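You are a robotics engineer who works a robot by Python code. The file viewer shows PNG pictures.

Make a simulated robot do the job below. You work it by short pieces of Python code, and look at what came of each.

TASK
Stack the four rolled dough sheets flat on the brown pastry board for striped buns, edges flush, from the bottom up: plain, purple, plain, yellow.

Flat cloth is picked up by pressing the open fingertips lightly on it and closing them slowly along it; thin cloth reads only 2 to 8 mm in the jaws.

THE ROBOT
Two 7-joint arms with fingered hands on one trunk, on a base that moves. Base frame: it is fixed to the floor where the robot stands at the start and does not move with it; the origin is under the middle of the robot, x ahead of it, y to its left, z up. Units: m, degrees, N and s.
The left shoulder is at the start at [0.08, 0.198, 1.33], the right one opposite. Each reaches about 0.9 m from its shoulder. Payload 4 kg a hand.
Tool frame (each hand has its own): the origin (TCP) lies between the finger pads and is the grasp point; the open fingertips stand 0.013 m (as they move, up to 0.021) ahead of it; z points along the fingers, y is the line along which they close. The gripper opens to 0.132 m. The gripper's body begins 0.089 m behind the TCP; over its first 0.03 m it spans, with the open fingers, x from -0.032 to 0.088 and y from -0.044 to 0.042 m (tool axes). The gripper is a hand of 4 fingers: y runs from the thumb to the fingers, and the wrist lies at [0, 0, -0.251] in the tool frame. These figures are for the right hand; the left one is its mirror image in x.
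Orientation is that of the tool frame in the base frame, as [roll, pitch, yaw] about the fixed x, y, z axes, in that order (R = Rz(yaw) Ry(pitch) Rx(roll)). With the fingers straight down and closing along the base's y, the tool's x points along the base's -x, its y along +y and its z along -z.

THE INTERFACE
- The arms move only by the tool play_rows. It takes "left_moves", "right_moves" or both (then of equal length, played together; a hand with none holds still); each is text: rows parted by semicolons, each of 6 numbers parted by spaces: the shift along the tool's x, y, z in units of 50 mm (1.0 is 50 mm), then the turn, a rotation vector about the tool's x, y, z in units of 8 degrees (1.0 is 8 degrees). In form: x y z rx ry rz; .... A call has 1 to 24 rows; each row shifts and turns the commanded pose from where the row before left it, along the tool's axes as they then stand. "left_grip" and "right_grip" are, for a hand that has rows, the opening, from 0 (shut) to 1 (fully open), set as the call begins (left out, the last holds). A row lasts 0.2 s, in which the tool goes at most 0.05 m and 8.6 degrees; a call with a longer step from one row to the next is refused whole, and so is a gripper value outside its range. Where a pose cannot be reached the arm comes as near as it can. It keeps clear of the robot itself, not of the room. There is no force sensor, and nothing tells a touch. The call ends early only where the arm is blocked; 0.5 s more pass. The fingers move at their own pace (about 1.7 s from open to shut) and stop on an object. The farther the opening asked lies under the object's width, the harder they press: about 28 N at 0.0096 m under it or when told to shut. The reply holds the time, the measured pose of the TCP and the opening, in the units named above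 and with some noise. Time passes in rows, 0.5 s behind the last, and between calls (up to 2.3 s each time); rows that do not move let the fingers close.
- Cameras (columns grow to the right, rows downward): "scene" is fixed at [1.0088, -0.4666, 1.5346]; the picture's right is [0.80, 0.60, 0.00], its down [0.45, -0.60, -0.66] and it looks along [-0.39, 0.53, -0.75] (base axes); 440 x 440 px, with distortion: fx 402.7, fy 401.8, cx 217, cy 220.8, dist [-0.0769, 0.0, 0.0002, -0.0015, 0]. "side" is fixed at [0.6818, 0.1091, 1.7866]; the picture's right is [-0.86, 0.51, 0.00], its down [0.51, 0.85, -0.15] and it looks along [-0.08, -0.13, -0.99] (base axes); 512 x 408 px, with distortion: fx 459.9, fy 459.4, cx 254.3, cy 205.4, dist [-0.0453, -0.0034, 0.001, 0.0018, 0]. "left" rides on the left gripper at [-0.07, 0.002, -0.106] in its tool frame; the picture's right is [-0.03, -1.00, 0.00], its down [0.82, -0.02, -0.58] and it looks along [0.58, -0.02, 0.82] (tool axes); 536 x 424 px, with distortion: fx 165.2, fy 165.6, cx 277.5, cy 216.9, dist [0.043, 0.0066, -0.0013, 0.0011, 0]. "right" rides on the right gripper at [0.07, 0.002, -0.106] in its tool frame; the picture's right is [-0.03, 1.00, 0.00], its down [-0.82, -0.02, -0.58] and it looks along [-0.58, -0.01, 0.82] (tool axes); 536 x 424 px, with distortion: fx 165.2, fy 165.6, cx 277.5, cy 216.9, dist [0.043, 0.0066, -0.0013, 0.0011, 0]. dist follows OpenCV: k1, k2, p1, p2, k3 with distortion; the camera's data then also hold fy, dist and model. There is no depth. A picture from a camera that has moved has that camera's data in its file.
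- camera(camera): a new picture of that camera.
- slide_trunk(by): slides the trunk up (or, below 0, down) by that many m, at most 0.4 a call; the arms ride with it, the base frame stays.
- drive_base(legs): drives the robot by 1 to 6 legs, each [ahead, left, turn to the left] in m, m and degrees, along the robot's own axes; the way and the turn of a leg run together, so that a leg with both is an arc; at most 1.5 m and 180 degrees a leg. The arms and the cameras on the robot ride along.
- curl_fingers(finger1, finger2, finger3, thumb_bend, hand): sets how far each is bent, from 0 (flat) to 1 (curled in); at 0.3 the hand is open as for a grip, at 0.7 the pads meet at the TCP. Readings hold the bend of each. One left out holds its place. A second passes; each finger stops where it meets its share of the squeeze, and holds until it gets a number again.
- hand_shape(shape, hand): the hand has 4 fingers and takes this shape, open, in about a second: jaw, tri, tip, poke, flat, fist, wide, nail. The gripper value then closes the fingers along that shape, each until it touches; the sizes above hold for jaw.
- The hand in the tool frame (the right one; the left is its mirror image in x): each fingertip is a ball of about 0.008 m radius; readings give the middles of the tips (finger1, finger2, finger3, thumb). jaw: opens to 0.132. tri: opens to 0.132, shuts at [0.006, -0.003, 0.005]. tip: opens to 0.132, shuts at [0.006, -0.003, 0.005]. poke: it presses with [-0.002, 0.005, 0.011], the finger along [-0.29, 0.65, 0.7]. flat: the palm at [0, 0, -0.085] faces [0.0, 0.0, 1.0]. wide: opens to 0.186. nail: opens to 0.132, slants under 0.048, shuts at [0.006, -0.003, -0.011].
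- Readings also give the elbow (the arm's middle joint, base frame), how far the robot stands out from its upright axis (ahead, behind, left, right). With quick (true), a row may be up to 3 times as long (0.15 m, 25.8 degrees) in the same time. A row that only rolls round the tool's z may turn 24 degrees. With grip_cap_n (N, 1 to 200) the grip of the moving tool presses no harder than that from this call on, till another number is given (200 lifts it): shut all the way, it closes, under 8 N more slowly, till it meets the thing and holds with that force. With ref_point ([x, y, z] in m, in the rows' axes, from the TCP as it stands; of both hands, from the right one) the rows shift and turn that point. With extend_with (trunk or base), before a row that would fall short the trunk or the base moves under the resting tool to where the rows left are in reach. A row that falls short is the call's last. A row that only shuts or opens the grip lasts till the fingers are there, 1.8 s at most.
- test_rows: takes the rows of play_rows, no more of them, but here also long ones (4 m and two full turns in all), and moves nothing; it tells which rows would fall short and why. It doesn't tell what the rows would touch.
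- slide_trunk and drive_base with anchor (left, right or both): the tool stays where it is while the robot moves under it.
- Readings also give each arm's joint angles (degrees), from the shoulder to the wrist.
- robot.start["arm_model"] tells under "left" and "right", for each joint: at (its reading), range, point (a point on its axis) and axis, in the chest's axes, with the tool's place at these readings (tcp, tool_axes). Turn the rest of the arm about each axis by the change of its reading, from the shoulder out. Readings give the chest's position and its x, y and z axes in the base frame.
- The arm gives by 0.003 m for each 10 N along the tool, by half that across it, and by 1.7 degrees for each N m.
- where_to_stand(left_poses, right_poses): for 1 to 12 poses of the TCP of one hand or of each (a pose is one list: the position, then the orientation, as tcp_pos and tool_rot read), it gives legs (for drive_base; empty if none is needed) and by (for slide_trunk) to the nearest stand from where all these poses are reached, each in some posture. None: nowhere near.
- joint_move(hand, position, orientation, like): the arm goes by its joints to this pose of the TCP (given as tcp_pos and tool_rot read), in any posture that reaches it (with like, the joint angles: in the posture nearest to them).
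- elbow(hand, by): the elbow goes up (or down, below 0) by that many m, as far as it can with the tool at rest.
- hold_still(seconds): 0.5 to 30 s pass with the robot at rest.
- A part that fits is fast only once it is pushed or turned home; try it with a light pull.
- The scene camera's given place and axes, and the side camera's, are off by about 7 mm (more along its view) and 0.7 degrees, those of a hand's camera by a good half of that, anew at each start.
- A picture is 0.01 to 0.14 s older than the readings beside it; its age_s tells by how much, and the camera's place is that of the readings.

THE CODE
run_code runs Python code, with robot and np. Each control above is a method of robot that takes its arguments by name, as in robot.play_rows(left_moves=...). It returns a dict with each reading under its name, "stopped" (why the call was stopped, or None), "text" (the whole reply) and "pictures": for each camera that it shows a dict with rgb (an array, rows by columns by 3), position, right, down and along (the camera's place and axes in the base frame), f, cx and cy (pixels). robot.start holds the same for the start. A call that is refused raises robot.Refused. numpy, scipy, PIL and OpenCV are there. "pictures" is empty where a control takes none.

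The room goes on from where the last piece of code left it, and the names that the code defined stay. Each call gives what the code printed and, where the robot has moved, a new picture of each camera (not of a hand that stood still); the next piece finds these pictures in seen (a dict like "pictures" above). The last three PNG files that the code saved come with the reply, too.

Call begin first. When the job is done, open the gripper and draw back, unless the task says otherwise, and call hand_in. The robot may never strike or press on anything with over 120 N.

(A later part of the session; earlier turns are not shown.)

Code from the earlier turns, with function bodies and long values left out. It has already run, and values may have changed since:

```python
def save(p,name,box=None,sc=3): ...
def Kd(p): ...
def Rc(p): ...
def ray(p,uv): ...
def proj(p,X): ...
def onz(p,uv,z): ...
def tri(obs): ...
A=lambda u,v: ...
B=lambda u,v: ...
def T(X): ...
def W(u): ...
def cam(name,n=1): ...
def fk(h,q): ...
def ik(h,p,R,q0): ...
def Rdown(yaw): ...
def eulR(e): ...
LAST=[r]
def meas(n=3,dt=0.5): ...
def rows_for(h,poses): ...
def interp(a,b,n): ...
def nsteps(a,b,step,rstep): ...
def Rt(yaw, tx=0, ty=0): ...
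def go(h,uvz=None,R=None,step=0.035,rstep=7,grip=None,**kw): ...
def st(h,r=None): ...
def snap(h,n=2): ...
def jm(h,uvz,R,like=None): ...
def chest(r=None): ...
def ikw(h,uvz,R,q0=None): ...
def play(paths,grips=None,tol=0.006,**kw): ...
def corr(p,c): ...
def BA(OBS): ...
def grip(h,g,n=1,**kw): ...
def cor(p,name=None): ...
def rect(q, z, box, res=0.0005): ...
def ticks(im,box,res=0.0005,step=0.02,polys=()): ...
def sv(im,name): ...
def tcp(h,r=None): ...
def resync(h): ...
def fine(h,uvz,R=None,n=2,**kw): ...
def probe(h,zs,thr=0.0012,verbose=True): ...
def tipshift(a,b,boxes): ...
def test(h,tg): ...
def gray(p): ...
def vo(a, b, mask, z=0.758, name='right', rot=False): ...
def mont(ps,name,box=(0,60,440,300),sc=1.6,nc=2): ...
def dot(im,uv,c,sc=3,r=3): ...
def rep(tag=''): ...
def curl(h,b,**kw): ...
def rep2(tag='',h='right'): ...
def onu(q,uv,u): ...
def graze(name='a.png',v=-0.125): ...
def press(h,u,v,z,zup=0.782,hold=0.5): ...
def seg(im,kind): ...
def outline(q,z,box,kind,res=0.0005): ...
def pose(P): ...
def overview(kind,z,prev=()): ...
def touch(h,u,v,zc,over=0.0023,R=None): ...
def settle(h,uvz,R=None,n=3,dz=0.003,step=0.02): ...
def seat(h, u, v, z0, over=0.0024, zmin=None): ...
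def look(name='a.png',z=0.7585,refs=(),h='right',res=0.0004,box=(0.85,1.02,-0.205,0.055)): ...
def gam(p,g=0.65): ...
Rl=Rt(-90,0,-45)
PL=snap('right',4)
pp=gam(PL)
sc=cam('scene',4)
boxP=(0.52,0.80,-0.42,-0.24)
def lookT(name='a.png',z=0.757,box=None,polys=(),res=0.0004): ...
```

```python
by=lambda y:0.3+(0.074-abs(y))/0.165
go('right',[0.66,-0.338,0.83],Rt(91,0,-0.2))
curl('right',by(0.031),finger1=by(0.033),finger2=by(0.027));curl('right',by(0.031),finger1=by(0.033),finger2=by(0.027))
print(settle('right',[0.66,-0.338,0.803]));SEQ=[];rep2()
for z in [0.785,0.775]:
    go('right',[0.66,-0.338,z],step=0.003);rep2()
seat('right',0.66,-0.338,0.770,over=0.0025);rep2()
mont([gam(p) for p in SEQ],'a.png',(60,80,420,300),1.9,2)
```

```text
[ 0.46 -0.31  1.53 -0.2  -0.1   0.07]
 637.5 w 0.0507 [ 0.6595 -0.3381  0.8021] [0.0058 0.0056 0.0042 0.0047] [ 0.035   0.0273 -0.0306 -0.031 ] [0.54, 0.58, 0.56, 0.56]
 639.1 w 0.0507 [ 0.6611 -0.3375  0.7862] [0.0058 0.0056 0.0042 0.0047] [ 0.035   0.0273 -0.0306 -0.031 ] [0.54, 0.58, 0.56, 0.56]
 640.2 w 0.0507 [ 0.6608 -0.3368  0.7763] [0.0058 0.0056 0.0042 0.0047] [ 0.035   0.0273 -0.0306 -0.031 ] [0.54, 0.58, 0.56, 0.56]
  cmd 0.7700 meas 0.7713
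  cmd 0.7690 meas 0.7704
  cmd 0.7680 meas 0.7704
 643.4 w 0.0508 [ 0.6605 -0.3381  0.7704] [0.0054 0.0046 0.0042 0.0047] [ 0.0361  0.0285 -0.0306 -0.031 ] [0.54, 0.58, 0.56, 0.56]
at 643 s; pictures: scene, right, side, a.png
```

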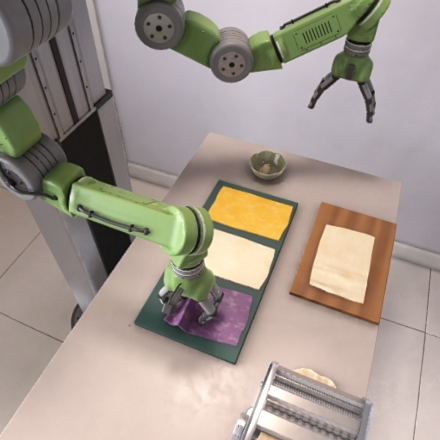

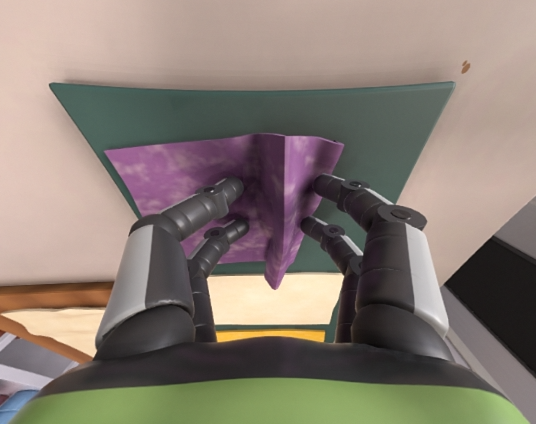

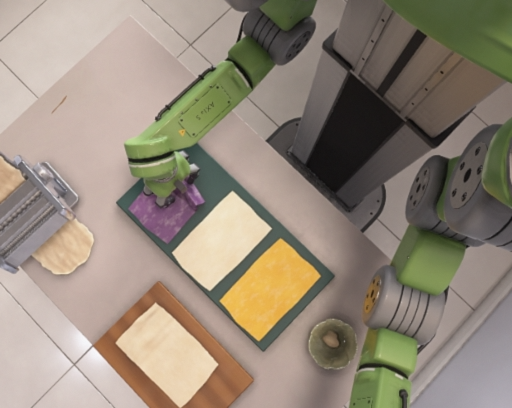

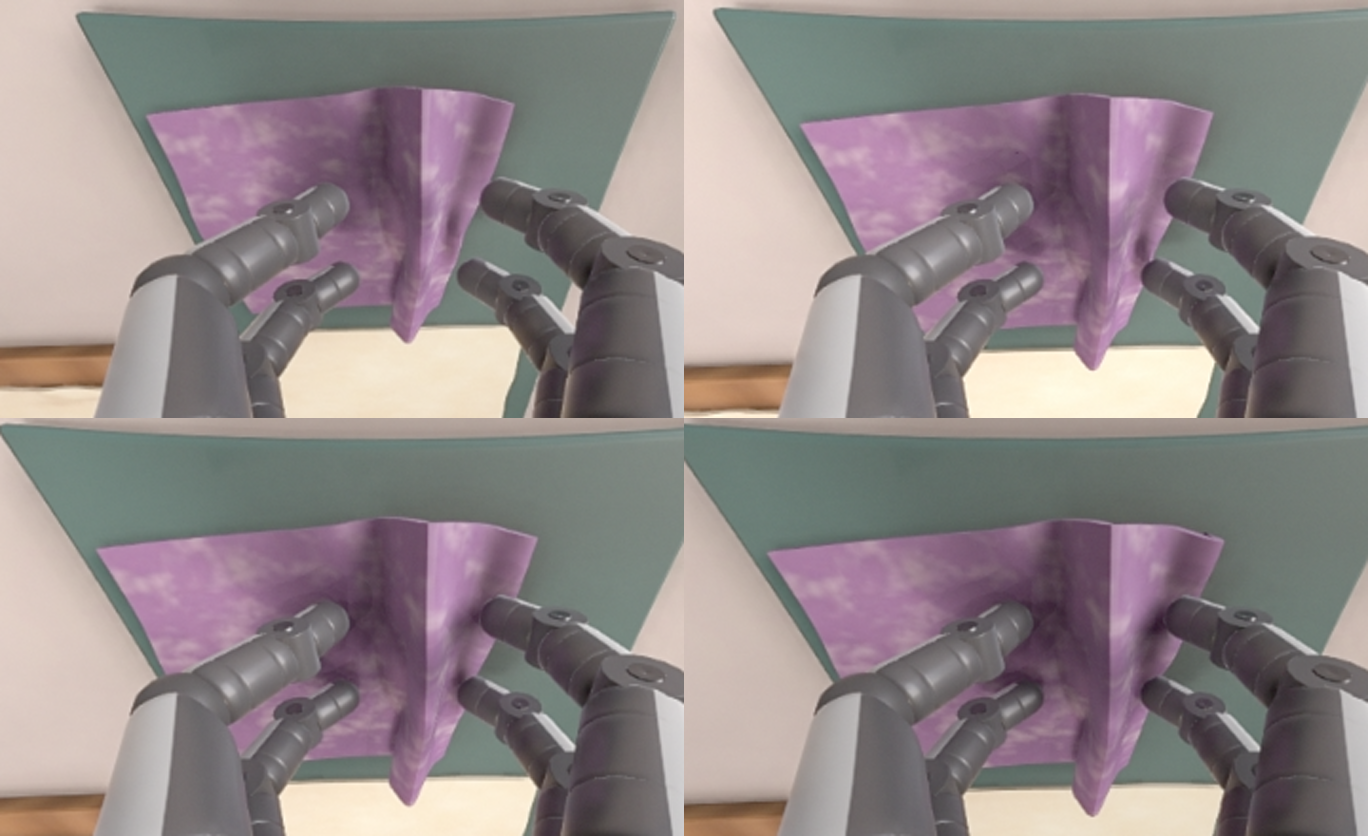

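```python
SEQ=[]
go('right',[0.66,-0.338,0.7668],Rt(91,-2.0,-0.2),step=0.001,rstep=0.7);LAST[0]=robot.hold_still(seconds=0.5);rep2();st('right')
for d in [0.008,0.016,0.024]:
    LAST[0]=robot.curl_fingers(hand='right',finger1=by(0.033+d*0.85),finger2=by(0.027+d));rep2(d)
mont([gam(p) for p in SEQ],'a.png',(60,80,420,300),1.9,2)
```

```text
644.9 w 0.0507 [ 0.6601 -0.3384  0.769 ] [0.0054 0.0046 0.0042 0.0047] [ 0.0361  0.0285 -0.0306 -0.031 ] [0.54, 0.58, 0.56, 0.56]
right t 644.9 uvz [ 0.6601 -0.3384  0.769 ] err mm [ 0.1 -0.4  2.2] rot err [0.2 0.4 0.1] w 0.0507 q [  0. -43.  43.  91. 143. 113. -39.]
0.008 645.9 w 0.0528 [ 0.6618 -0.3374  0.7688] [0.0051 0.005  0.0042 0.0047] [ 0.037   0.0353 -0.0309 -0.031 ] [0.52, 0.53, 0.57, 0.56]
0.016 646.8 w 0.0571 [ 0.662  -0.3376  0.7689] [0.0052 0.0047 0.0042 0.0052] [ 0.0421  0.0438 -0.0309 -0.0301] [0.5, 0.48, 0.57, 0.56]
0.024 647.7 w 0.0662 [ 0.6619 -0.3376  0.7687] [0.0046 0.0053 0.0042 0.0052] [ 0.0507  0.0522 -0.0309 -0.0301] [0.44, 0.43, 0.57, 0.56]
at 648 s; pictures: scene, right, side, a.png
```

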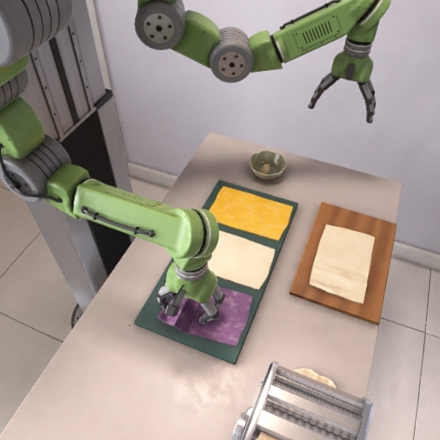

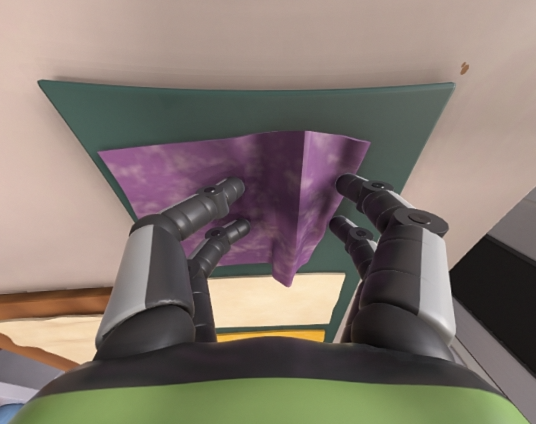

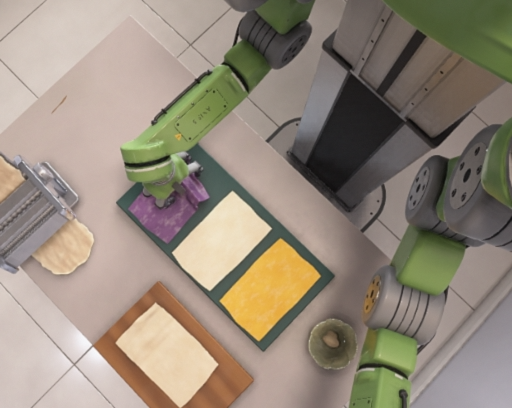

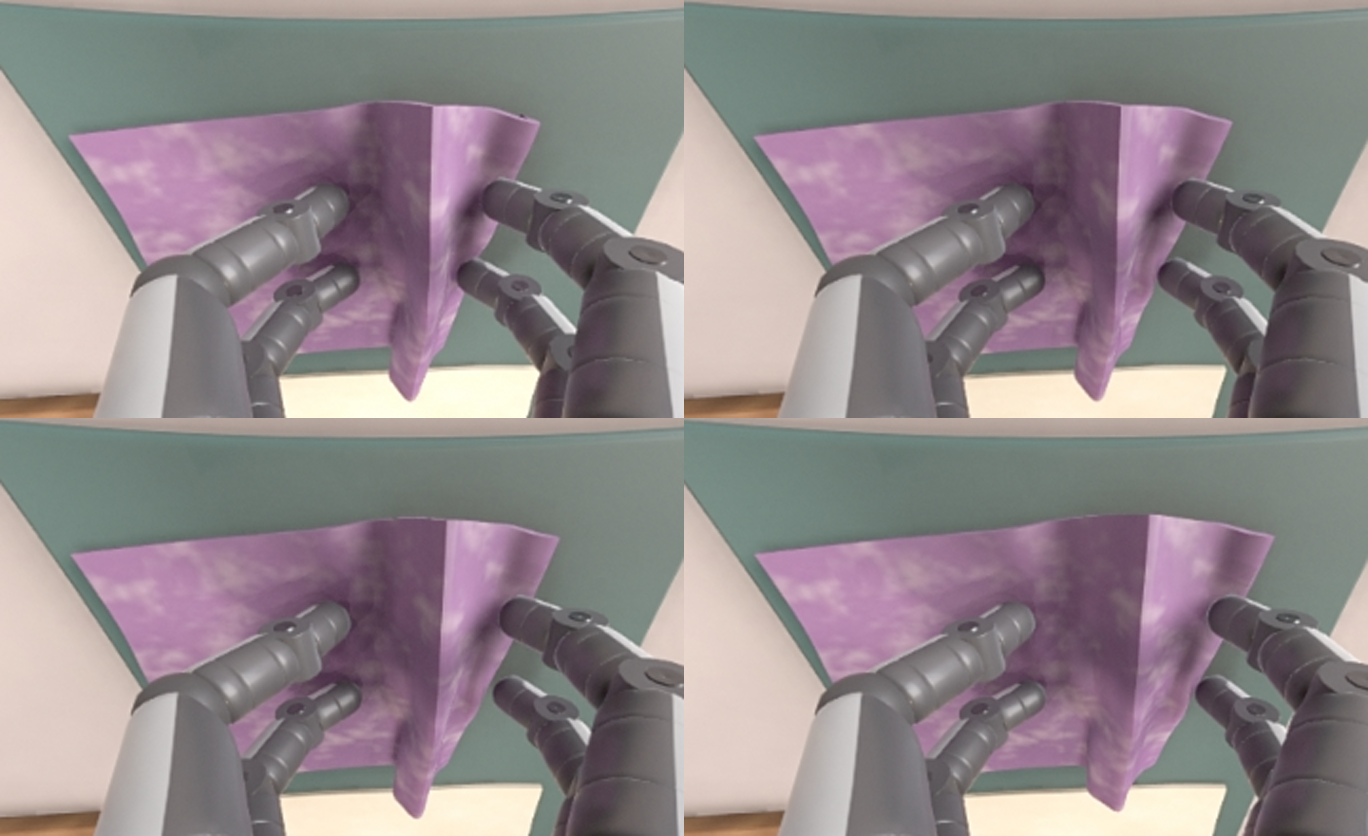

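```python
SEQ=[]
for y in [0.060,0.067,0.073]:
    LAST[0]=robot.curl_fingers(hand='right',finger1=by(y));rep2(y)
go('right',[0.66,-0.338,0.80],step=0.003);rep2()
mont([gam(p) for p in SEQ],'b.png',(60,80,420,300),1.9,2)
go('right',[0.65,-0.275,0.84],Rt(90),grip=1.0);LT=lookT()
```

```text
0.06 648.6 w 0.0726 [ 0.6619 -0.3376  0.7687] [0.0057 0.0049 0.0042 0.0052] [ 0.057   0.053  -0.0309 -0.0301] [0.4, 0.43, 0.57, 0.56]
0.067 649.5 w 0.0772 [ 0.662  -0.3376  0.7688] [0.0053 0.0056 0.0042 0.0052] [ 0.0617  0.0542 -0.0309 -0.0301] [0.37, 0.42, 0.57, 0.56]
0.073 650.7 w 0.0827 [ 0.6627 -0.3375  0.7699] [0.0072 0.0056 0.0055 0.0047] [ 0.0673  0.0542 -0.0307 -0.0308] [0.34, 0.42, 0.56, 0.56]
 653.5 w 0.0891 [ 0.6605 -0.3378  0.8019] [0.0054 0.0053 0.0055 0.0047] [ 0.0736  0.0529 -0.0307 -0.0308] [0.3, 0.43, 0.56, 0.56]
at 656 s; pictures: scene, right, side, b.png, a.png
```

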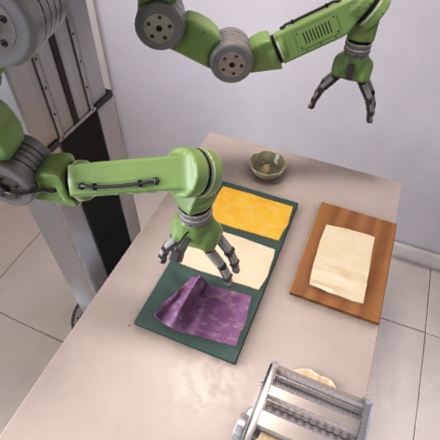

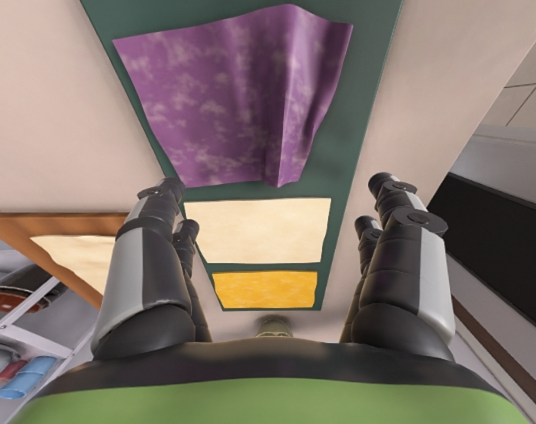

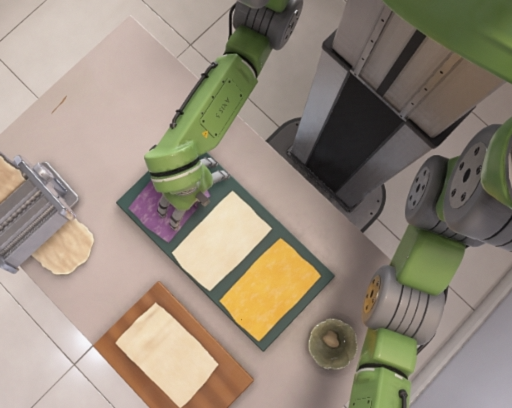

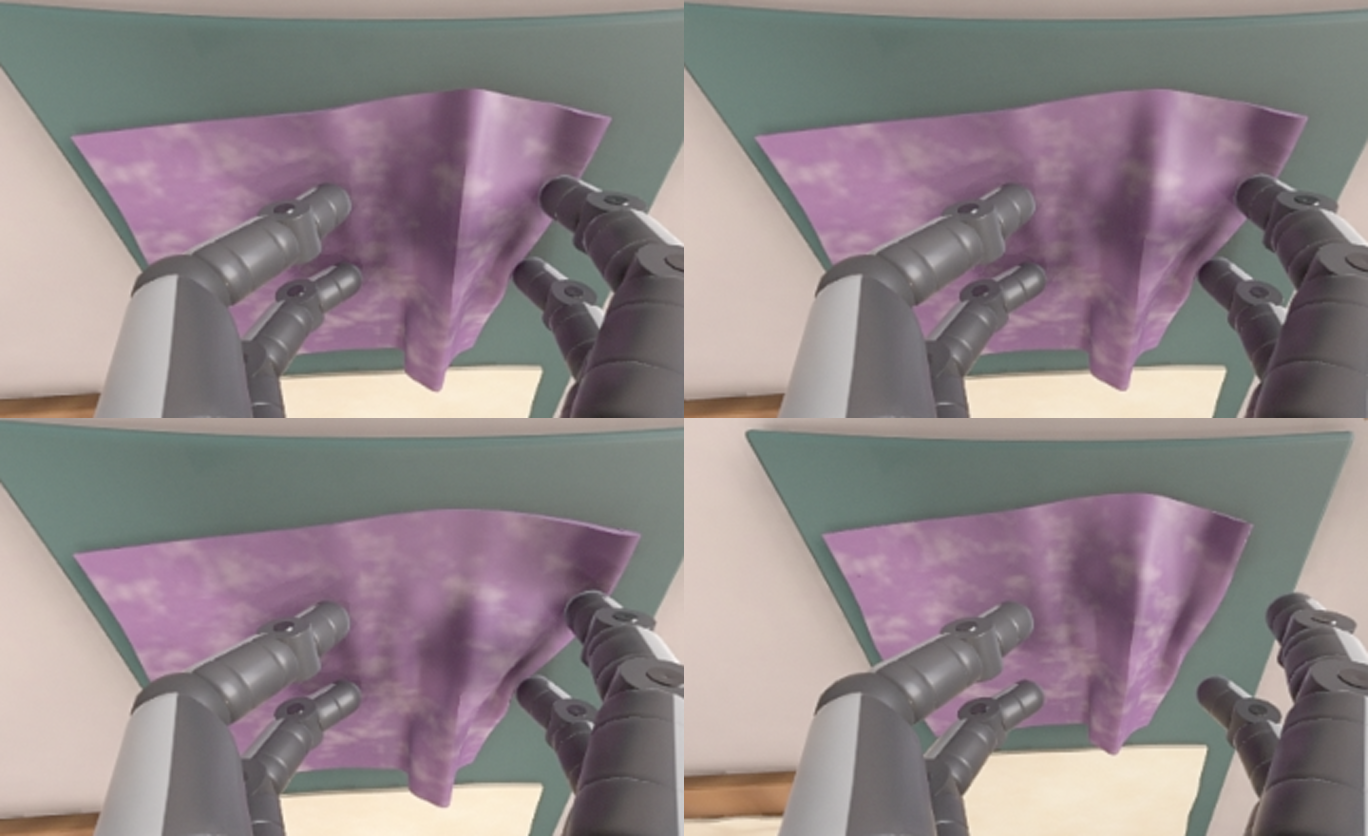

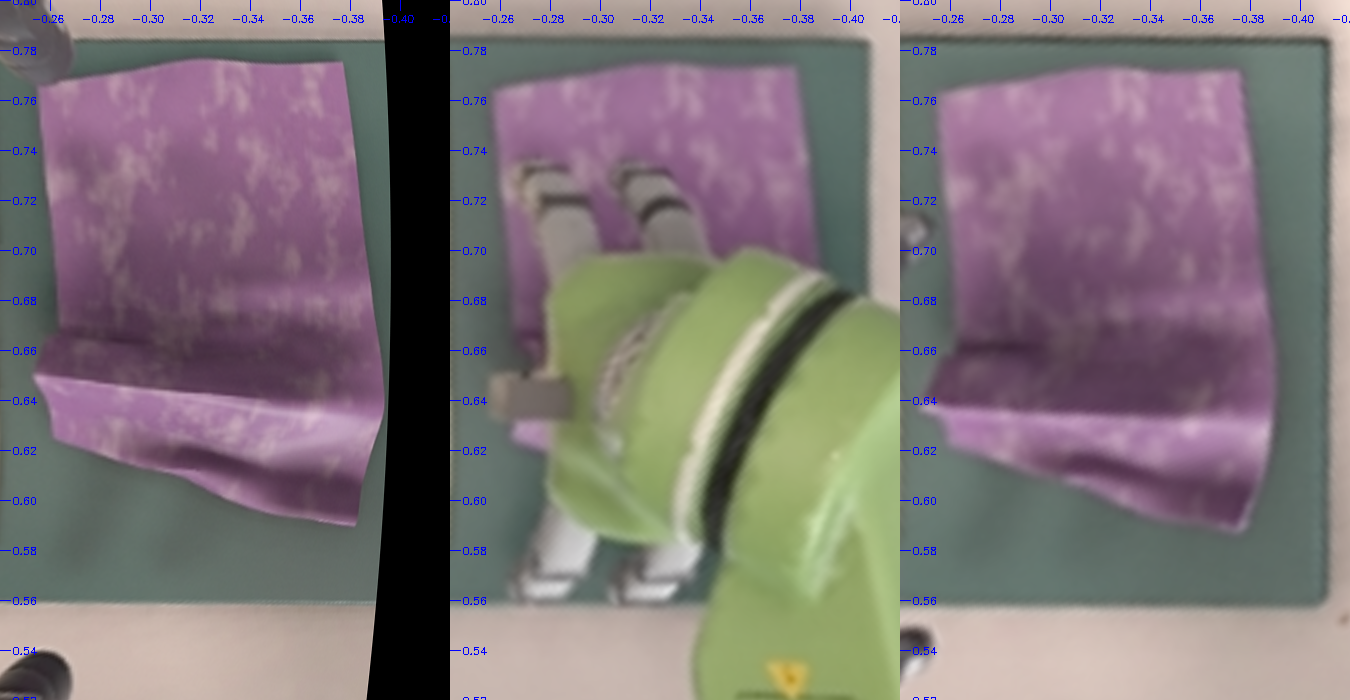

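```python
go('right',[0.676,-0.291,0.83],Rt(85,0,-0.2),grip=0.33);LAST[0]=robot.hold_still(seconds=1.5)
print(settle('right',[0.676,-0.291,0.80]));SEQ=[];SC=[]
for u,z in [(0.676,0.790),(0.673,0.783),(0.669,0.777),(0.667,0.772)]:
    go('right',[u,-0.291,z],step=0.002);rep2();SC.append(cam('scene',2))
mont([gam(p) for p in SEQ],'a.png',(60,40,420,300),1.8,2)
```

```text
[ 0.15  0.42  0.93  0.03 -0.13 -0.17]
 662.2 w 0.0437 [ 0.6762 -0.2909  0.7902] [0.0055 0.0053 0.0054 0.0053] [ 0.03    0.0299 -0.0288 -0.0292] [0.57, 0.57, 0.57, 0.57]
 663.5 w 0.043 [ 0.673  -0.2915  0.7823] [0.006  0.0053 0.0054 0.0053] [ 0.0298  0.0299 -0.0288 -0.0292] [0.57, 0.57, 0.57, 0.57]
 664.5 w 0.0438 [ 0.6694 -0.2902  0.778 ] [0.0049 0.0053 0.0054 0.0053] [ 0.0302  0.0299 -0.0288 -0.0292] [0.57, 0.57, 0.57, 0.57]
 665.4 w 0.0438 [ 0.6675 -0.2922  0.7725] [0.0049 0.0053 0.0054 0.0053] [ 0.0302  0.0299 -0.0288 -0.0292] [0.57, 0.57, 0.57, 0.57]
at 665 s; pictures: scene, right, side, a.png
```

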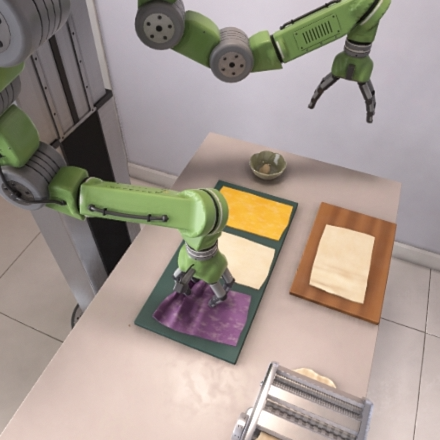

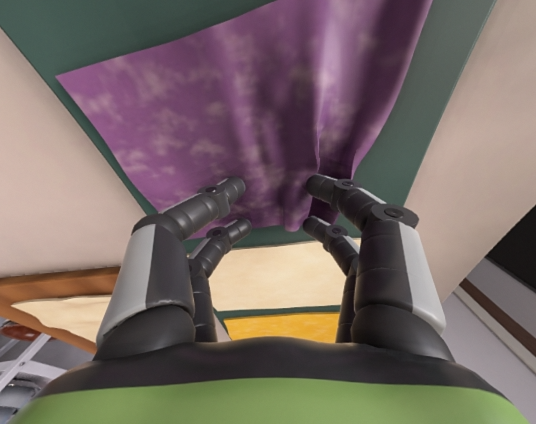

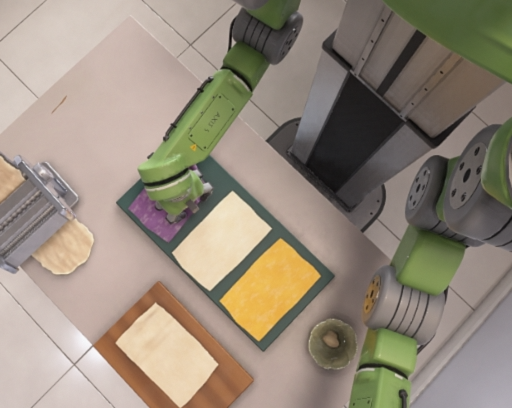

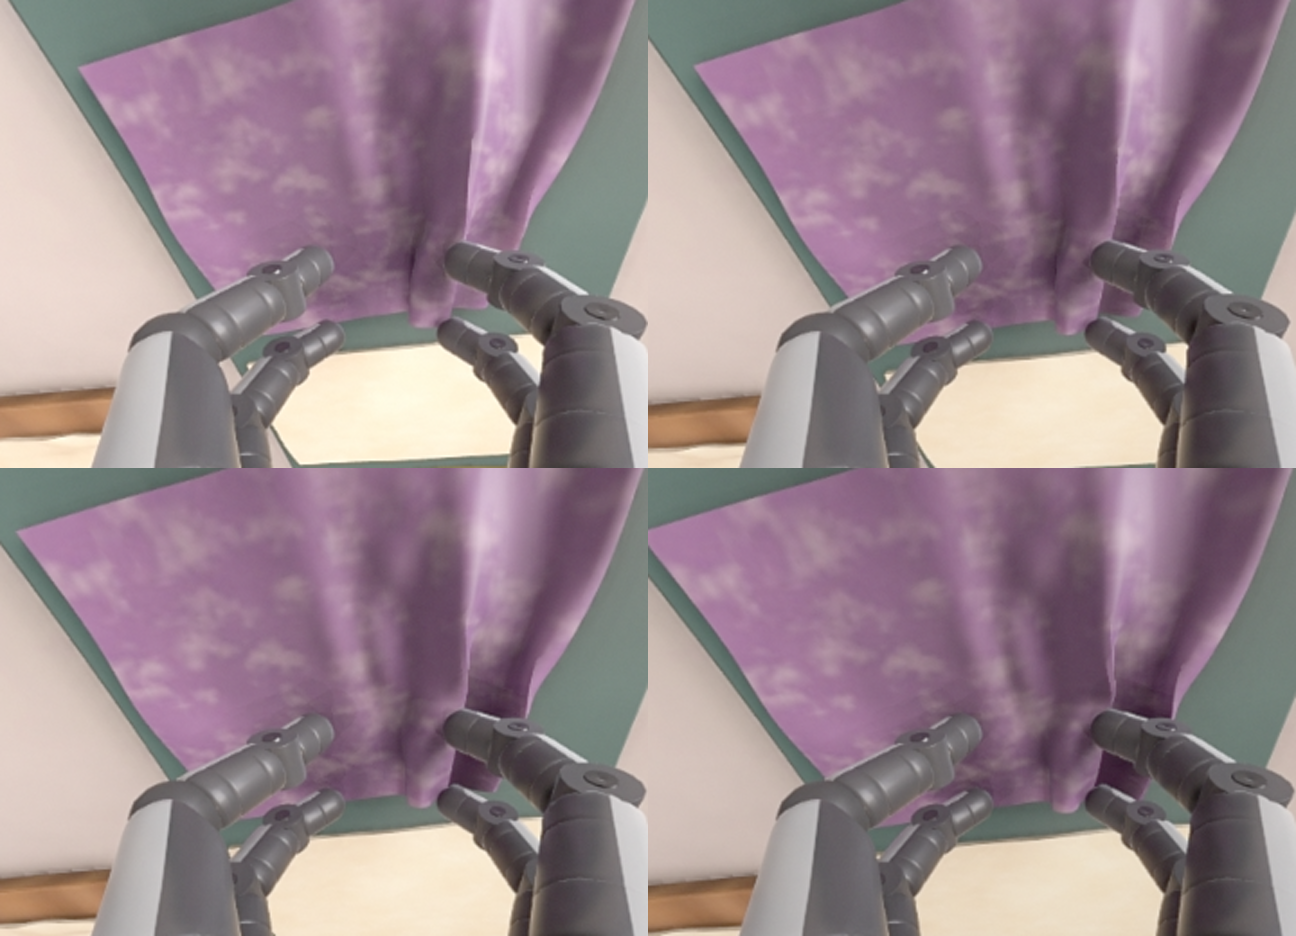

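```python
SEQ=[]
go('right',[0.665,-0.291,0.7675],step=0.002);LAST[0]=robot.hold_still(seconds=0.5);rep2()
go('right',[0.665,-0.291,0.80],step=0.003);rep2()
go('right',[0.65,-0.275,0.84],Rt(90),grip=1.0);LT=lookT()
def profile(u=0.64,name='b.png',v=-0.30):
    go('right',[0.68,-0.28,0.89],Rt(0),grip=1.0);go('right',[0.66,-0.28,0.88],Rt(-90));go('right',[0.65,v,0.86],Rl);resync('right');go('right',[u,v,0.82],step=0.01)
    P=snap('right',4);pp=gam(P);pp['rgb']=pp['rgb'][::-1,::-1];save(pp,name,(60,200,440,380),3.5)
    go('right',[0.66,-0.28,0.88],Rt(-90));go('right',[0.68,-0.28,0.89],Rt(0));go('right',[0.66,-0.29,0.87],Rt(90));return P
PL=profile()
```

```text
666.9 w 0.0428 [ 0.6648 -0.2908  0.77  ] [0.0055 0.0063 0.0054 0.0053] [ 0.0293  0.0298 -0.0288 -0.0292] [0.58, 0.57, 0.57, 0.57]
 669.4 w 0.0443 [ 0.6625 -0.2923  0.8005] [0.0048 0.0056 0.0054 0.0053] [ 0.0299  0.0303 -0.0288 -0.0292] [0.57, 0.57, 0.57, 0.57]
at 689 s; pictures: scene, right, side, a.png, b.png
```

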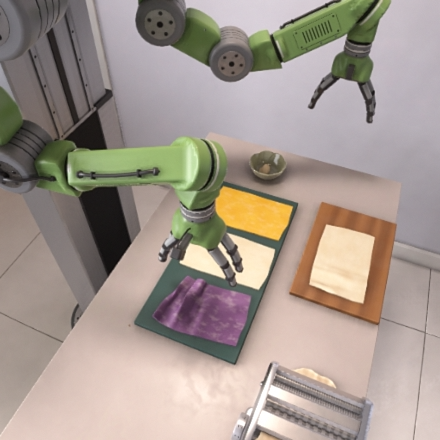

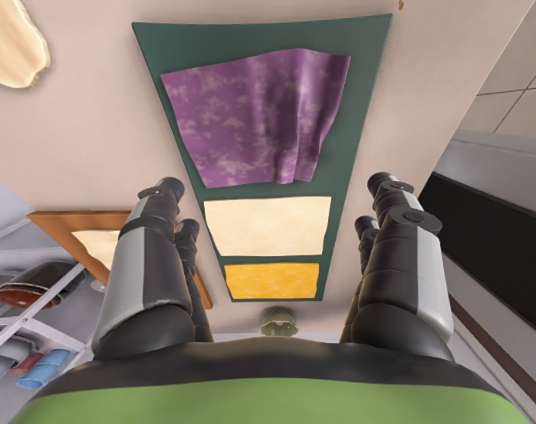

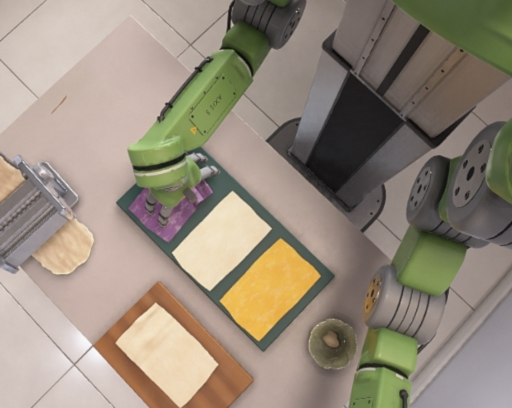

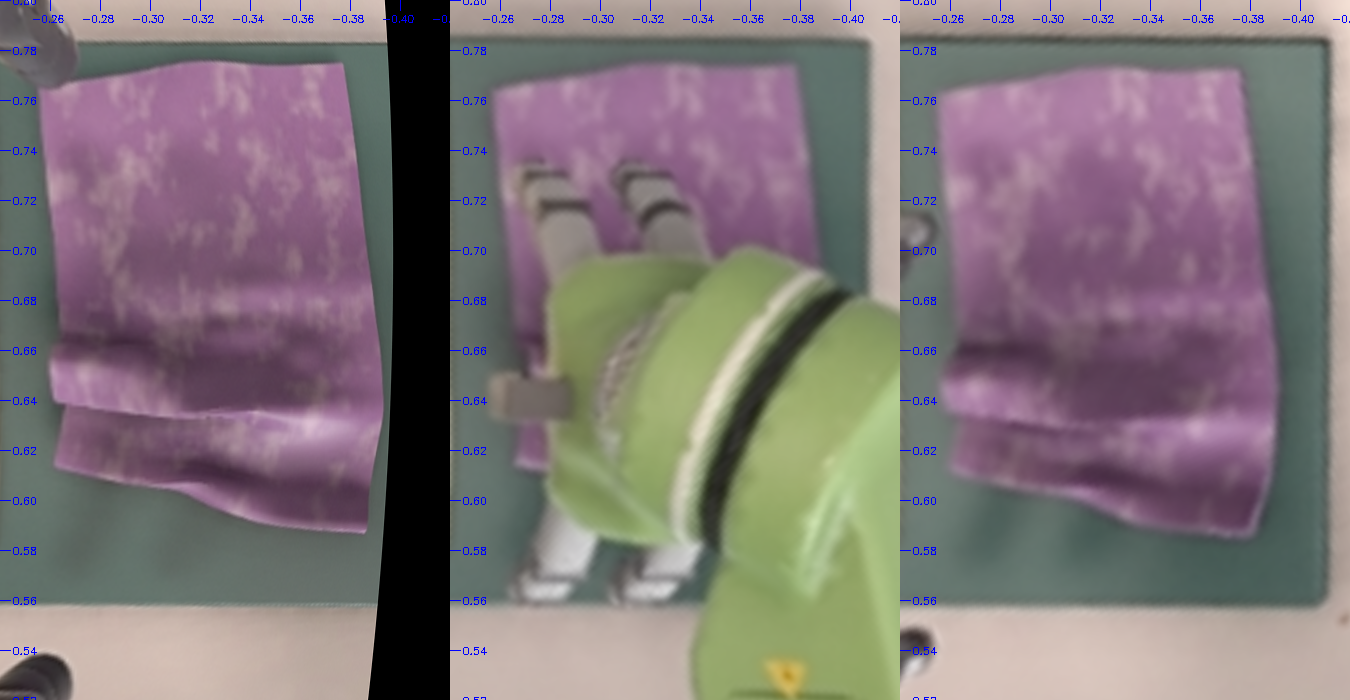

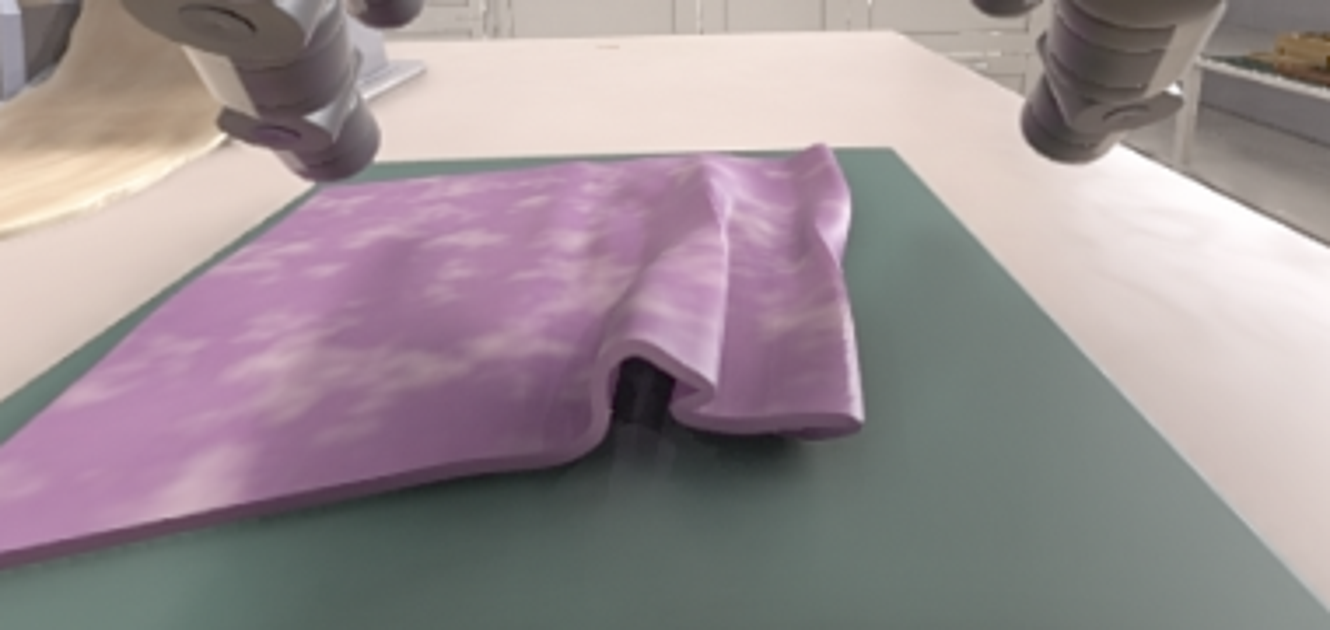

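```python
go('right',[0.655,-0.294,0.83],Rt(88,-1.7,-0.1),grip=0.42);LAST[0]=robot.hold_still(seconds=1.5)
curl('right',by(0.036),finger1=by(0.038),finger2=by(0.033))
print(settle('right',[0.655,-0.294,0.79]));SEQ=[];rep2()
go('right',[0.655,-0.294,0.774],step=0.003)
seat('right',0.655,-0.294,0.771,over=0.003);rep2();st('right')
for d in [0.009,0.017]:
    LAST[0]=robot.curl_fingers(hand='right',finger1=by(0.038+d*0.75),finger2=by(0.033+d));rep2(d)
mont([gam(p) for p in SEQ],'a.png',(140,80,420,300),2.4,2)
```

```text
[ 1.86 -0.2   0.13  0.03  0.07 -0.1 ]
 696.0 w 0.0596 [ 0.6545 -0.2939  0.7902] [0.0063 0.0051 0.0065 0.0059] [ 0.0389  0.035  -0.0352 -0.0352] [0.51, 0.54, 0.53, 0.53]
  cmd 0.7710 meas 0.7719
  cmd 0.7700 meas 0.7703
  cmd 0.7690 meas 0.7698
  cmd 0.7680 meas 0.7709
  cmd 0.7670 meas 0.7706
 702.1 w 0.0598 [ 0.6556 -0.2923  0.7706] [0.0055 0.0051 0.0049 0.0052] [ 0.0391  0.035  -0.0349 -0.0356] [0.51, 0.54, 0.53, 0.53]
right t 702.1 uvz [ 0.6556 -0.2923  0.7706] err mm [0.6 1.7 3.6] rot err [-0.2  0.2  0.3] w 0.0598 q [-11. -44.  44.  91. 143. 114. -25.]
0.009 702.9 w 0.0639 [ 0.6565 -0.2923  0.7708] [0.0052 0.0056 0.0049 0.0052] [ 0.0435  0.042  -0.0349 -0.0356] [0.49, 0.5, 0.54, 0.53]
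0.017 703.8 w 0.0686 [ 0.6564 -0.2924  0.7706] [0.0057 0.0052 0.0049 0.0052] [ 0.0475  0.0512 -0.0349 -0.0356] [0.46, 0.44, 0.54, 0.53]
at 704 s; pictures: scene, right, side, a.png
```

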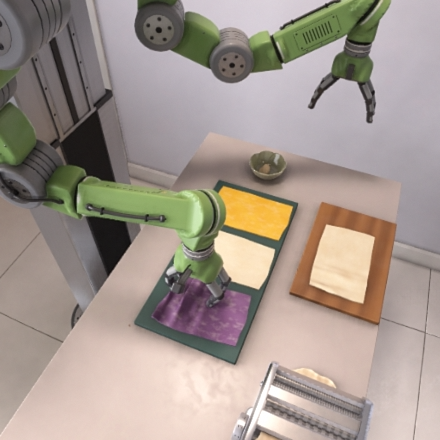

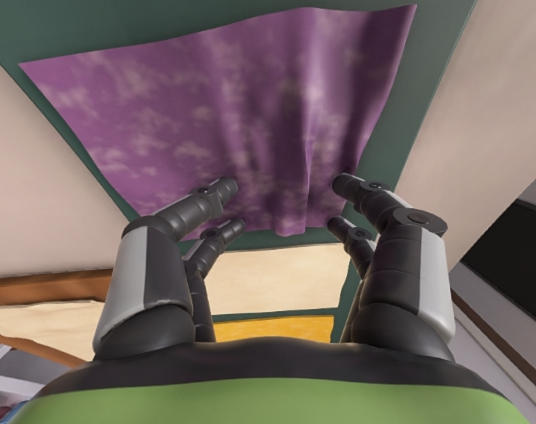

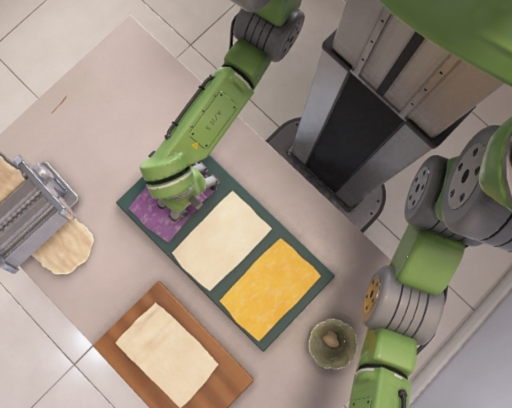

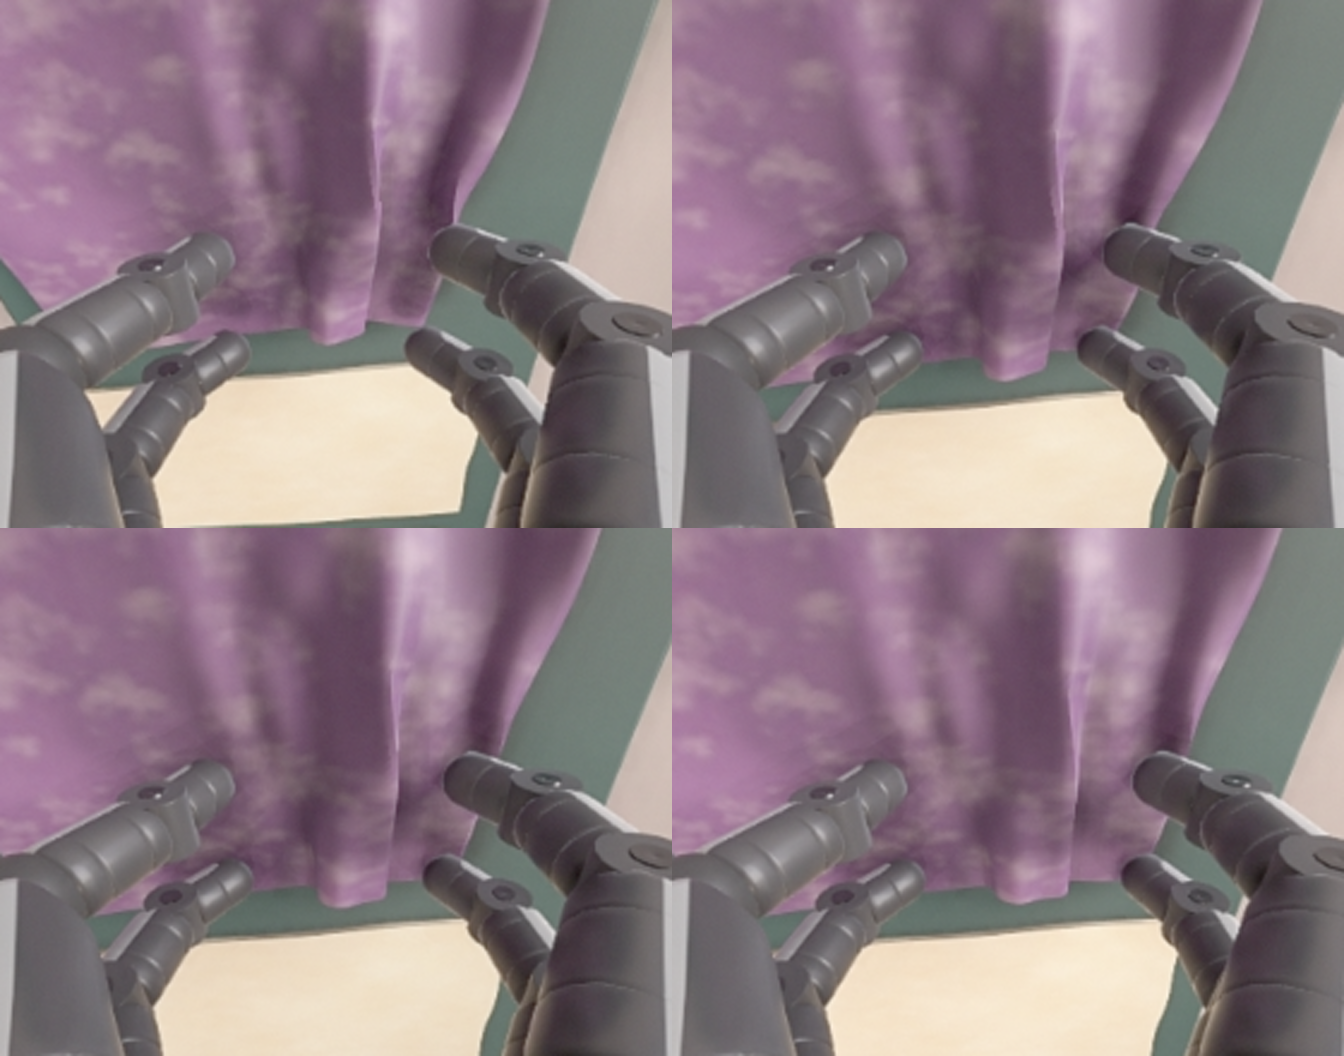

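```python
print(st('right'))
```

```text
right t 703.8 uvz [ 0.6564 -0.2924  0.7706] err mm [1.4 1.6 3.6] rot err [0.1 0.1 0.3] w 0.0686 q [-11. -44.  44.  91. 143. 113. -24.]
None
at 704 s; pictures: none, as the robot has not moved
```

```python
p=cam('right',3);sd=cam('side',3);sc=cam('scene',3)
pp=gam(p)
save(pp,'a.png',(100,60,440,330),3)
sv(np.hstack([ticks(rect(gam(q,0.8),0.757,boxP,0.0004),boxP,0.0004) for q in (cor(sd,'side'),cor(sc,'scene'))]),'b.png')
print(boxP)
print({k:v for k,v in LAST[0].items() if k.startswith('right')})
```

```text
(0.52, 0.8, -0.42, -0.24)
{'right_tcp_pos': [0.7087, -0.1187, 0.7706], 'right_tool_rot': [178.4, 0.0, -77.8], 'right_grip_width': 0.0686, 'right_shape': 'fingers', 'right_bend': [0.46, 0.44, 0.54, 0.53], 'right_fingertips': [[0.0182, 0.0475, 0.0057], [-0.0181, 0.0512, 0.0052], [-0.0183, -0.0349, 0.0049], [0.0173, -0.0356, 0.0052]], 'right_joint angles': [-10.7, -44.2, 44.1, 91.1, 143.3, 113.0, -24.4], 'right_elbow': [0.4377, -0.2475, 1.0507]}
at 704 s; pictures: a.png, b.png
```

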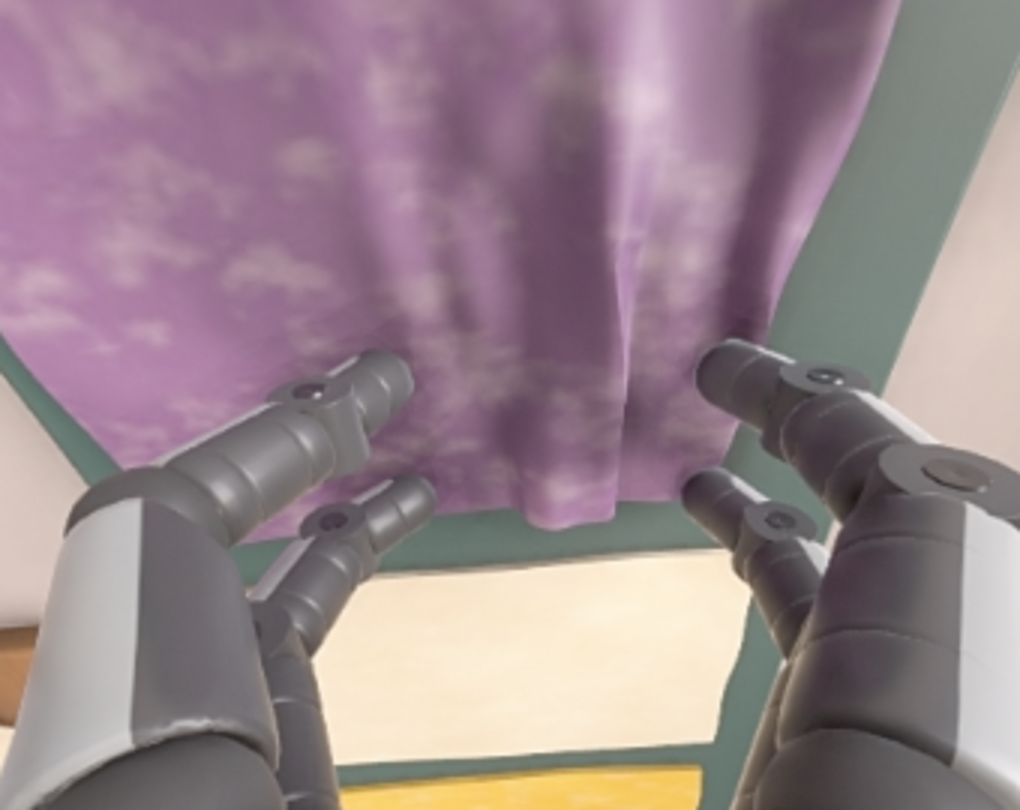

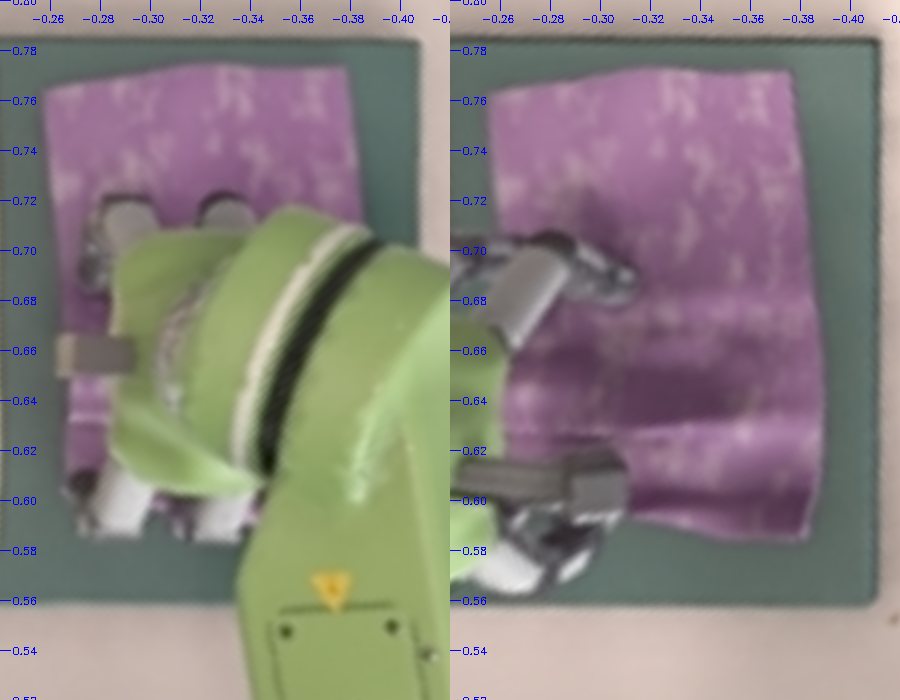

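```python
h='right';SEQ=[]
rep2('start')
go(h,None,Rt(88,-2.6,-0.1),rstep=0.5);rep2('lean')
for f1,f2 in [(0.435,0.42),(0.41,0.40)]:
    LAST[0]=robot.curl_fingers(hand=h,finger1=f1,finger2=f2);rep2('open')
mont([gam(p) for p in SEQ],'a.png',(120,80,420,280),2.2,2)
```

```text
start 703.8 w 0.0686 [ 0.6564 -0.2924  0.7706] [0.0057 0.0052 0.0049 0.0052] [ 0.0475  0.0512 -0.0349 -0.0356] [0.46, 0.44, 0.54, 0.53]
lean 704.5 w 0.0697 [ 0.6559 -0.2926  0.7708] [0.0042 0.0052 0.0049 0.0052] [ 0.0498  0.0512 -0.0349 -0.0356] [0.45, 0.44, 0.54, 0.53]
open 705.3 w 0.0707 [ 0.6559 -0.2926  0.7708] [0.005  0.0049 0.0049 0.0052] [ 0.0504  0.0533 -0.0349 -0.0356] [0.44, 0.42, 0.54, 0.53]
open 706.2 w 0.0735 [ 0.6559 -0.2926  0.7708] [0.0044 0.0057 0.0049 0.0052] [ 0.0537  0.0569 -0.0349 -0.0356] [0.43, 0.4, 0.54, 0.53]
at 706 s; pictures: scene, right, side, a.png
```

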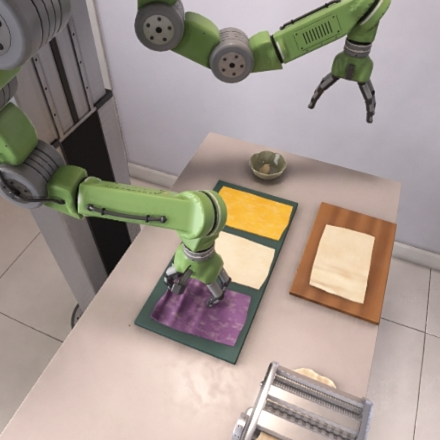

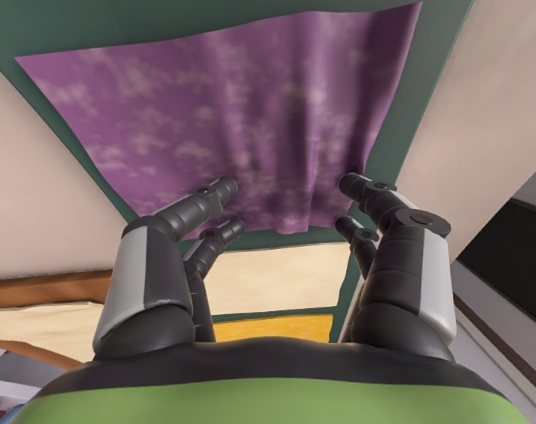

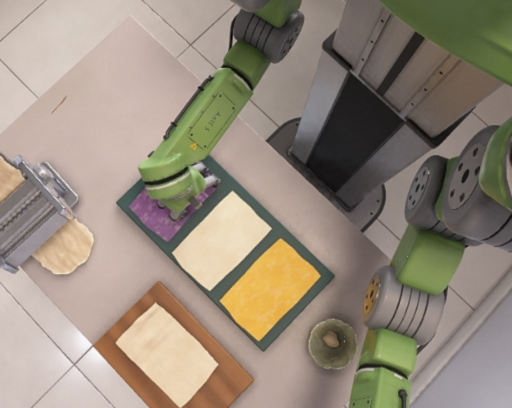

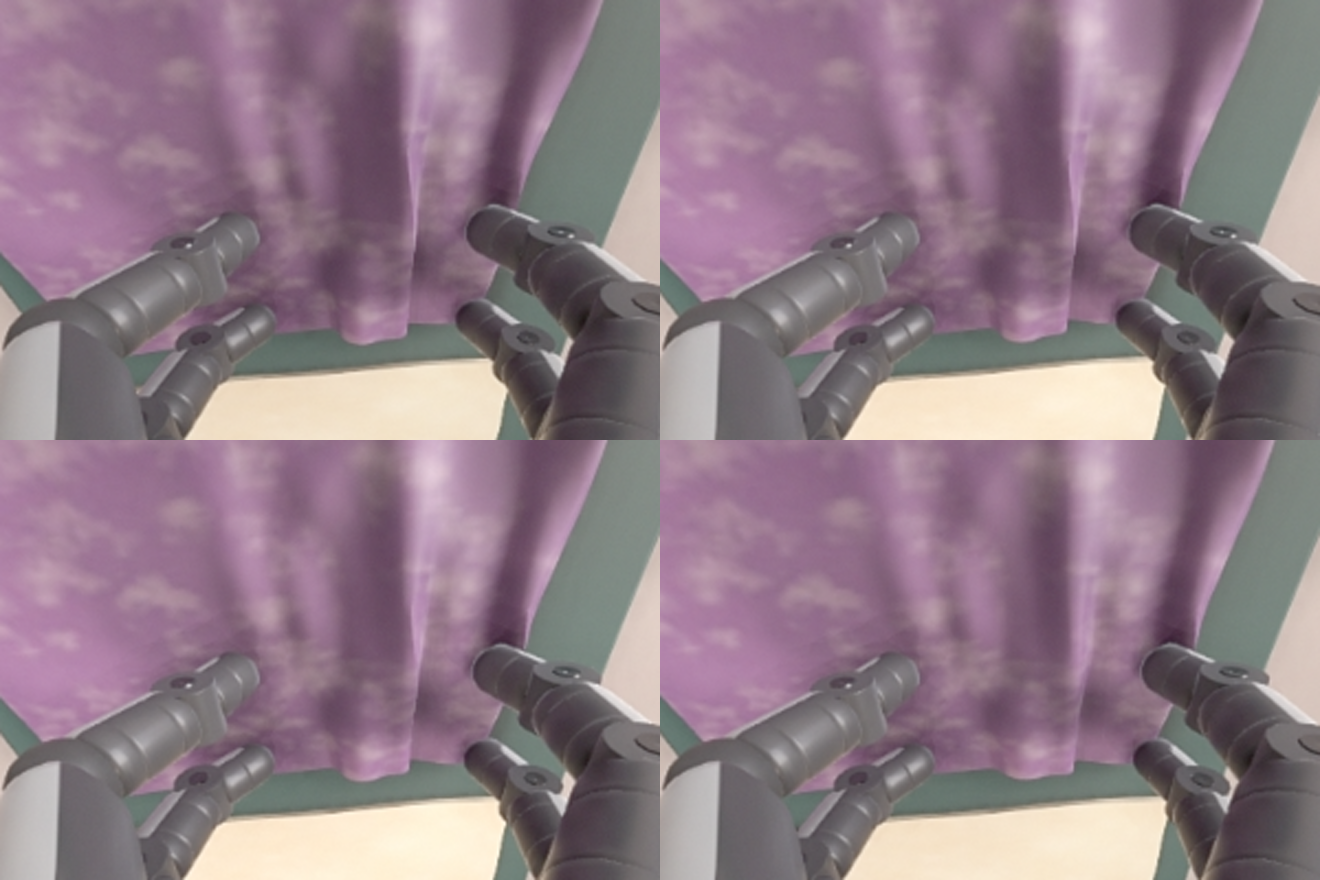

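```python
SEQ=[]
for f1,f2 in [(0.385,0.38),(0.36,0.36),(0.335,0.335),(0.31,0.31)]:
    LAST[0]=robot.curl_fingers(hand=h,finger1=f1,finger2=f2);rep2('open')
mont([gam(p) for p in SEQ],'a.png',(120,80,420,280),2.2,2)
```

```text
open 707.1 w 0.0778 [ 0.6559 -0.2926  0.7708] [0.0059 0.0048 0.0049 0.0052] [ 0.058   0.0596 -0.0349 -0.0356] [0.4, 0.38, 0.54, 0.53]
open 708.0 w 0.0812 [ 0.656  -0.2926  0.7708] [0.0067 0.005  0.0049 0.0052] [ 0.0609  0.0643 -0.0349 -0.0356] [0.38, 0.36, 0.54, 0.53]
open 708.9 w 0.0874 [ 0.6559 -0.2926  0.7708] [0.0046 0.0045 0.0049 0.0052] [ 0.0669  0.069  -0.0349 -0.0356] [0.34, 0.33, 0.54, 0.53]
open 709.8 w 0.0913 [ 0.655 -0.294  0.769] [0.0059 0.0045 0.0049 0.0052] [ 0.0716  0.0718 -0.0349 -0.0356] [0.32, 0.31, 0.54, 0.53]
at 710 s; pictures: scene, right, side, a.png
```

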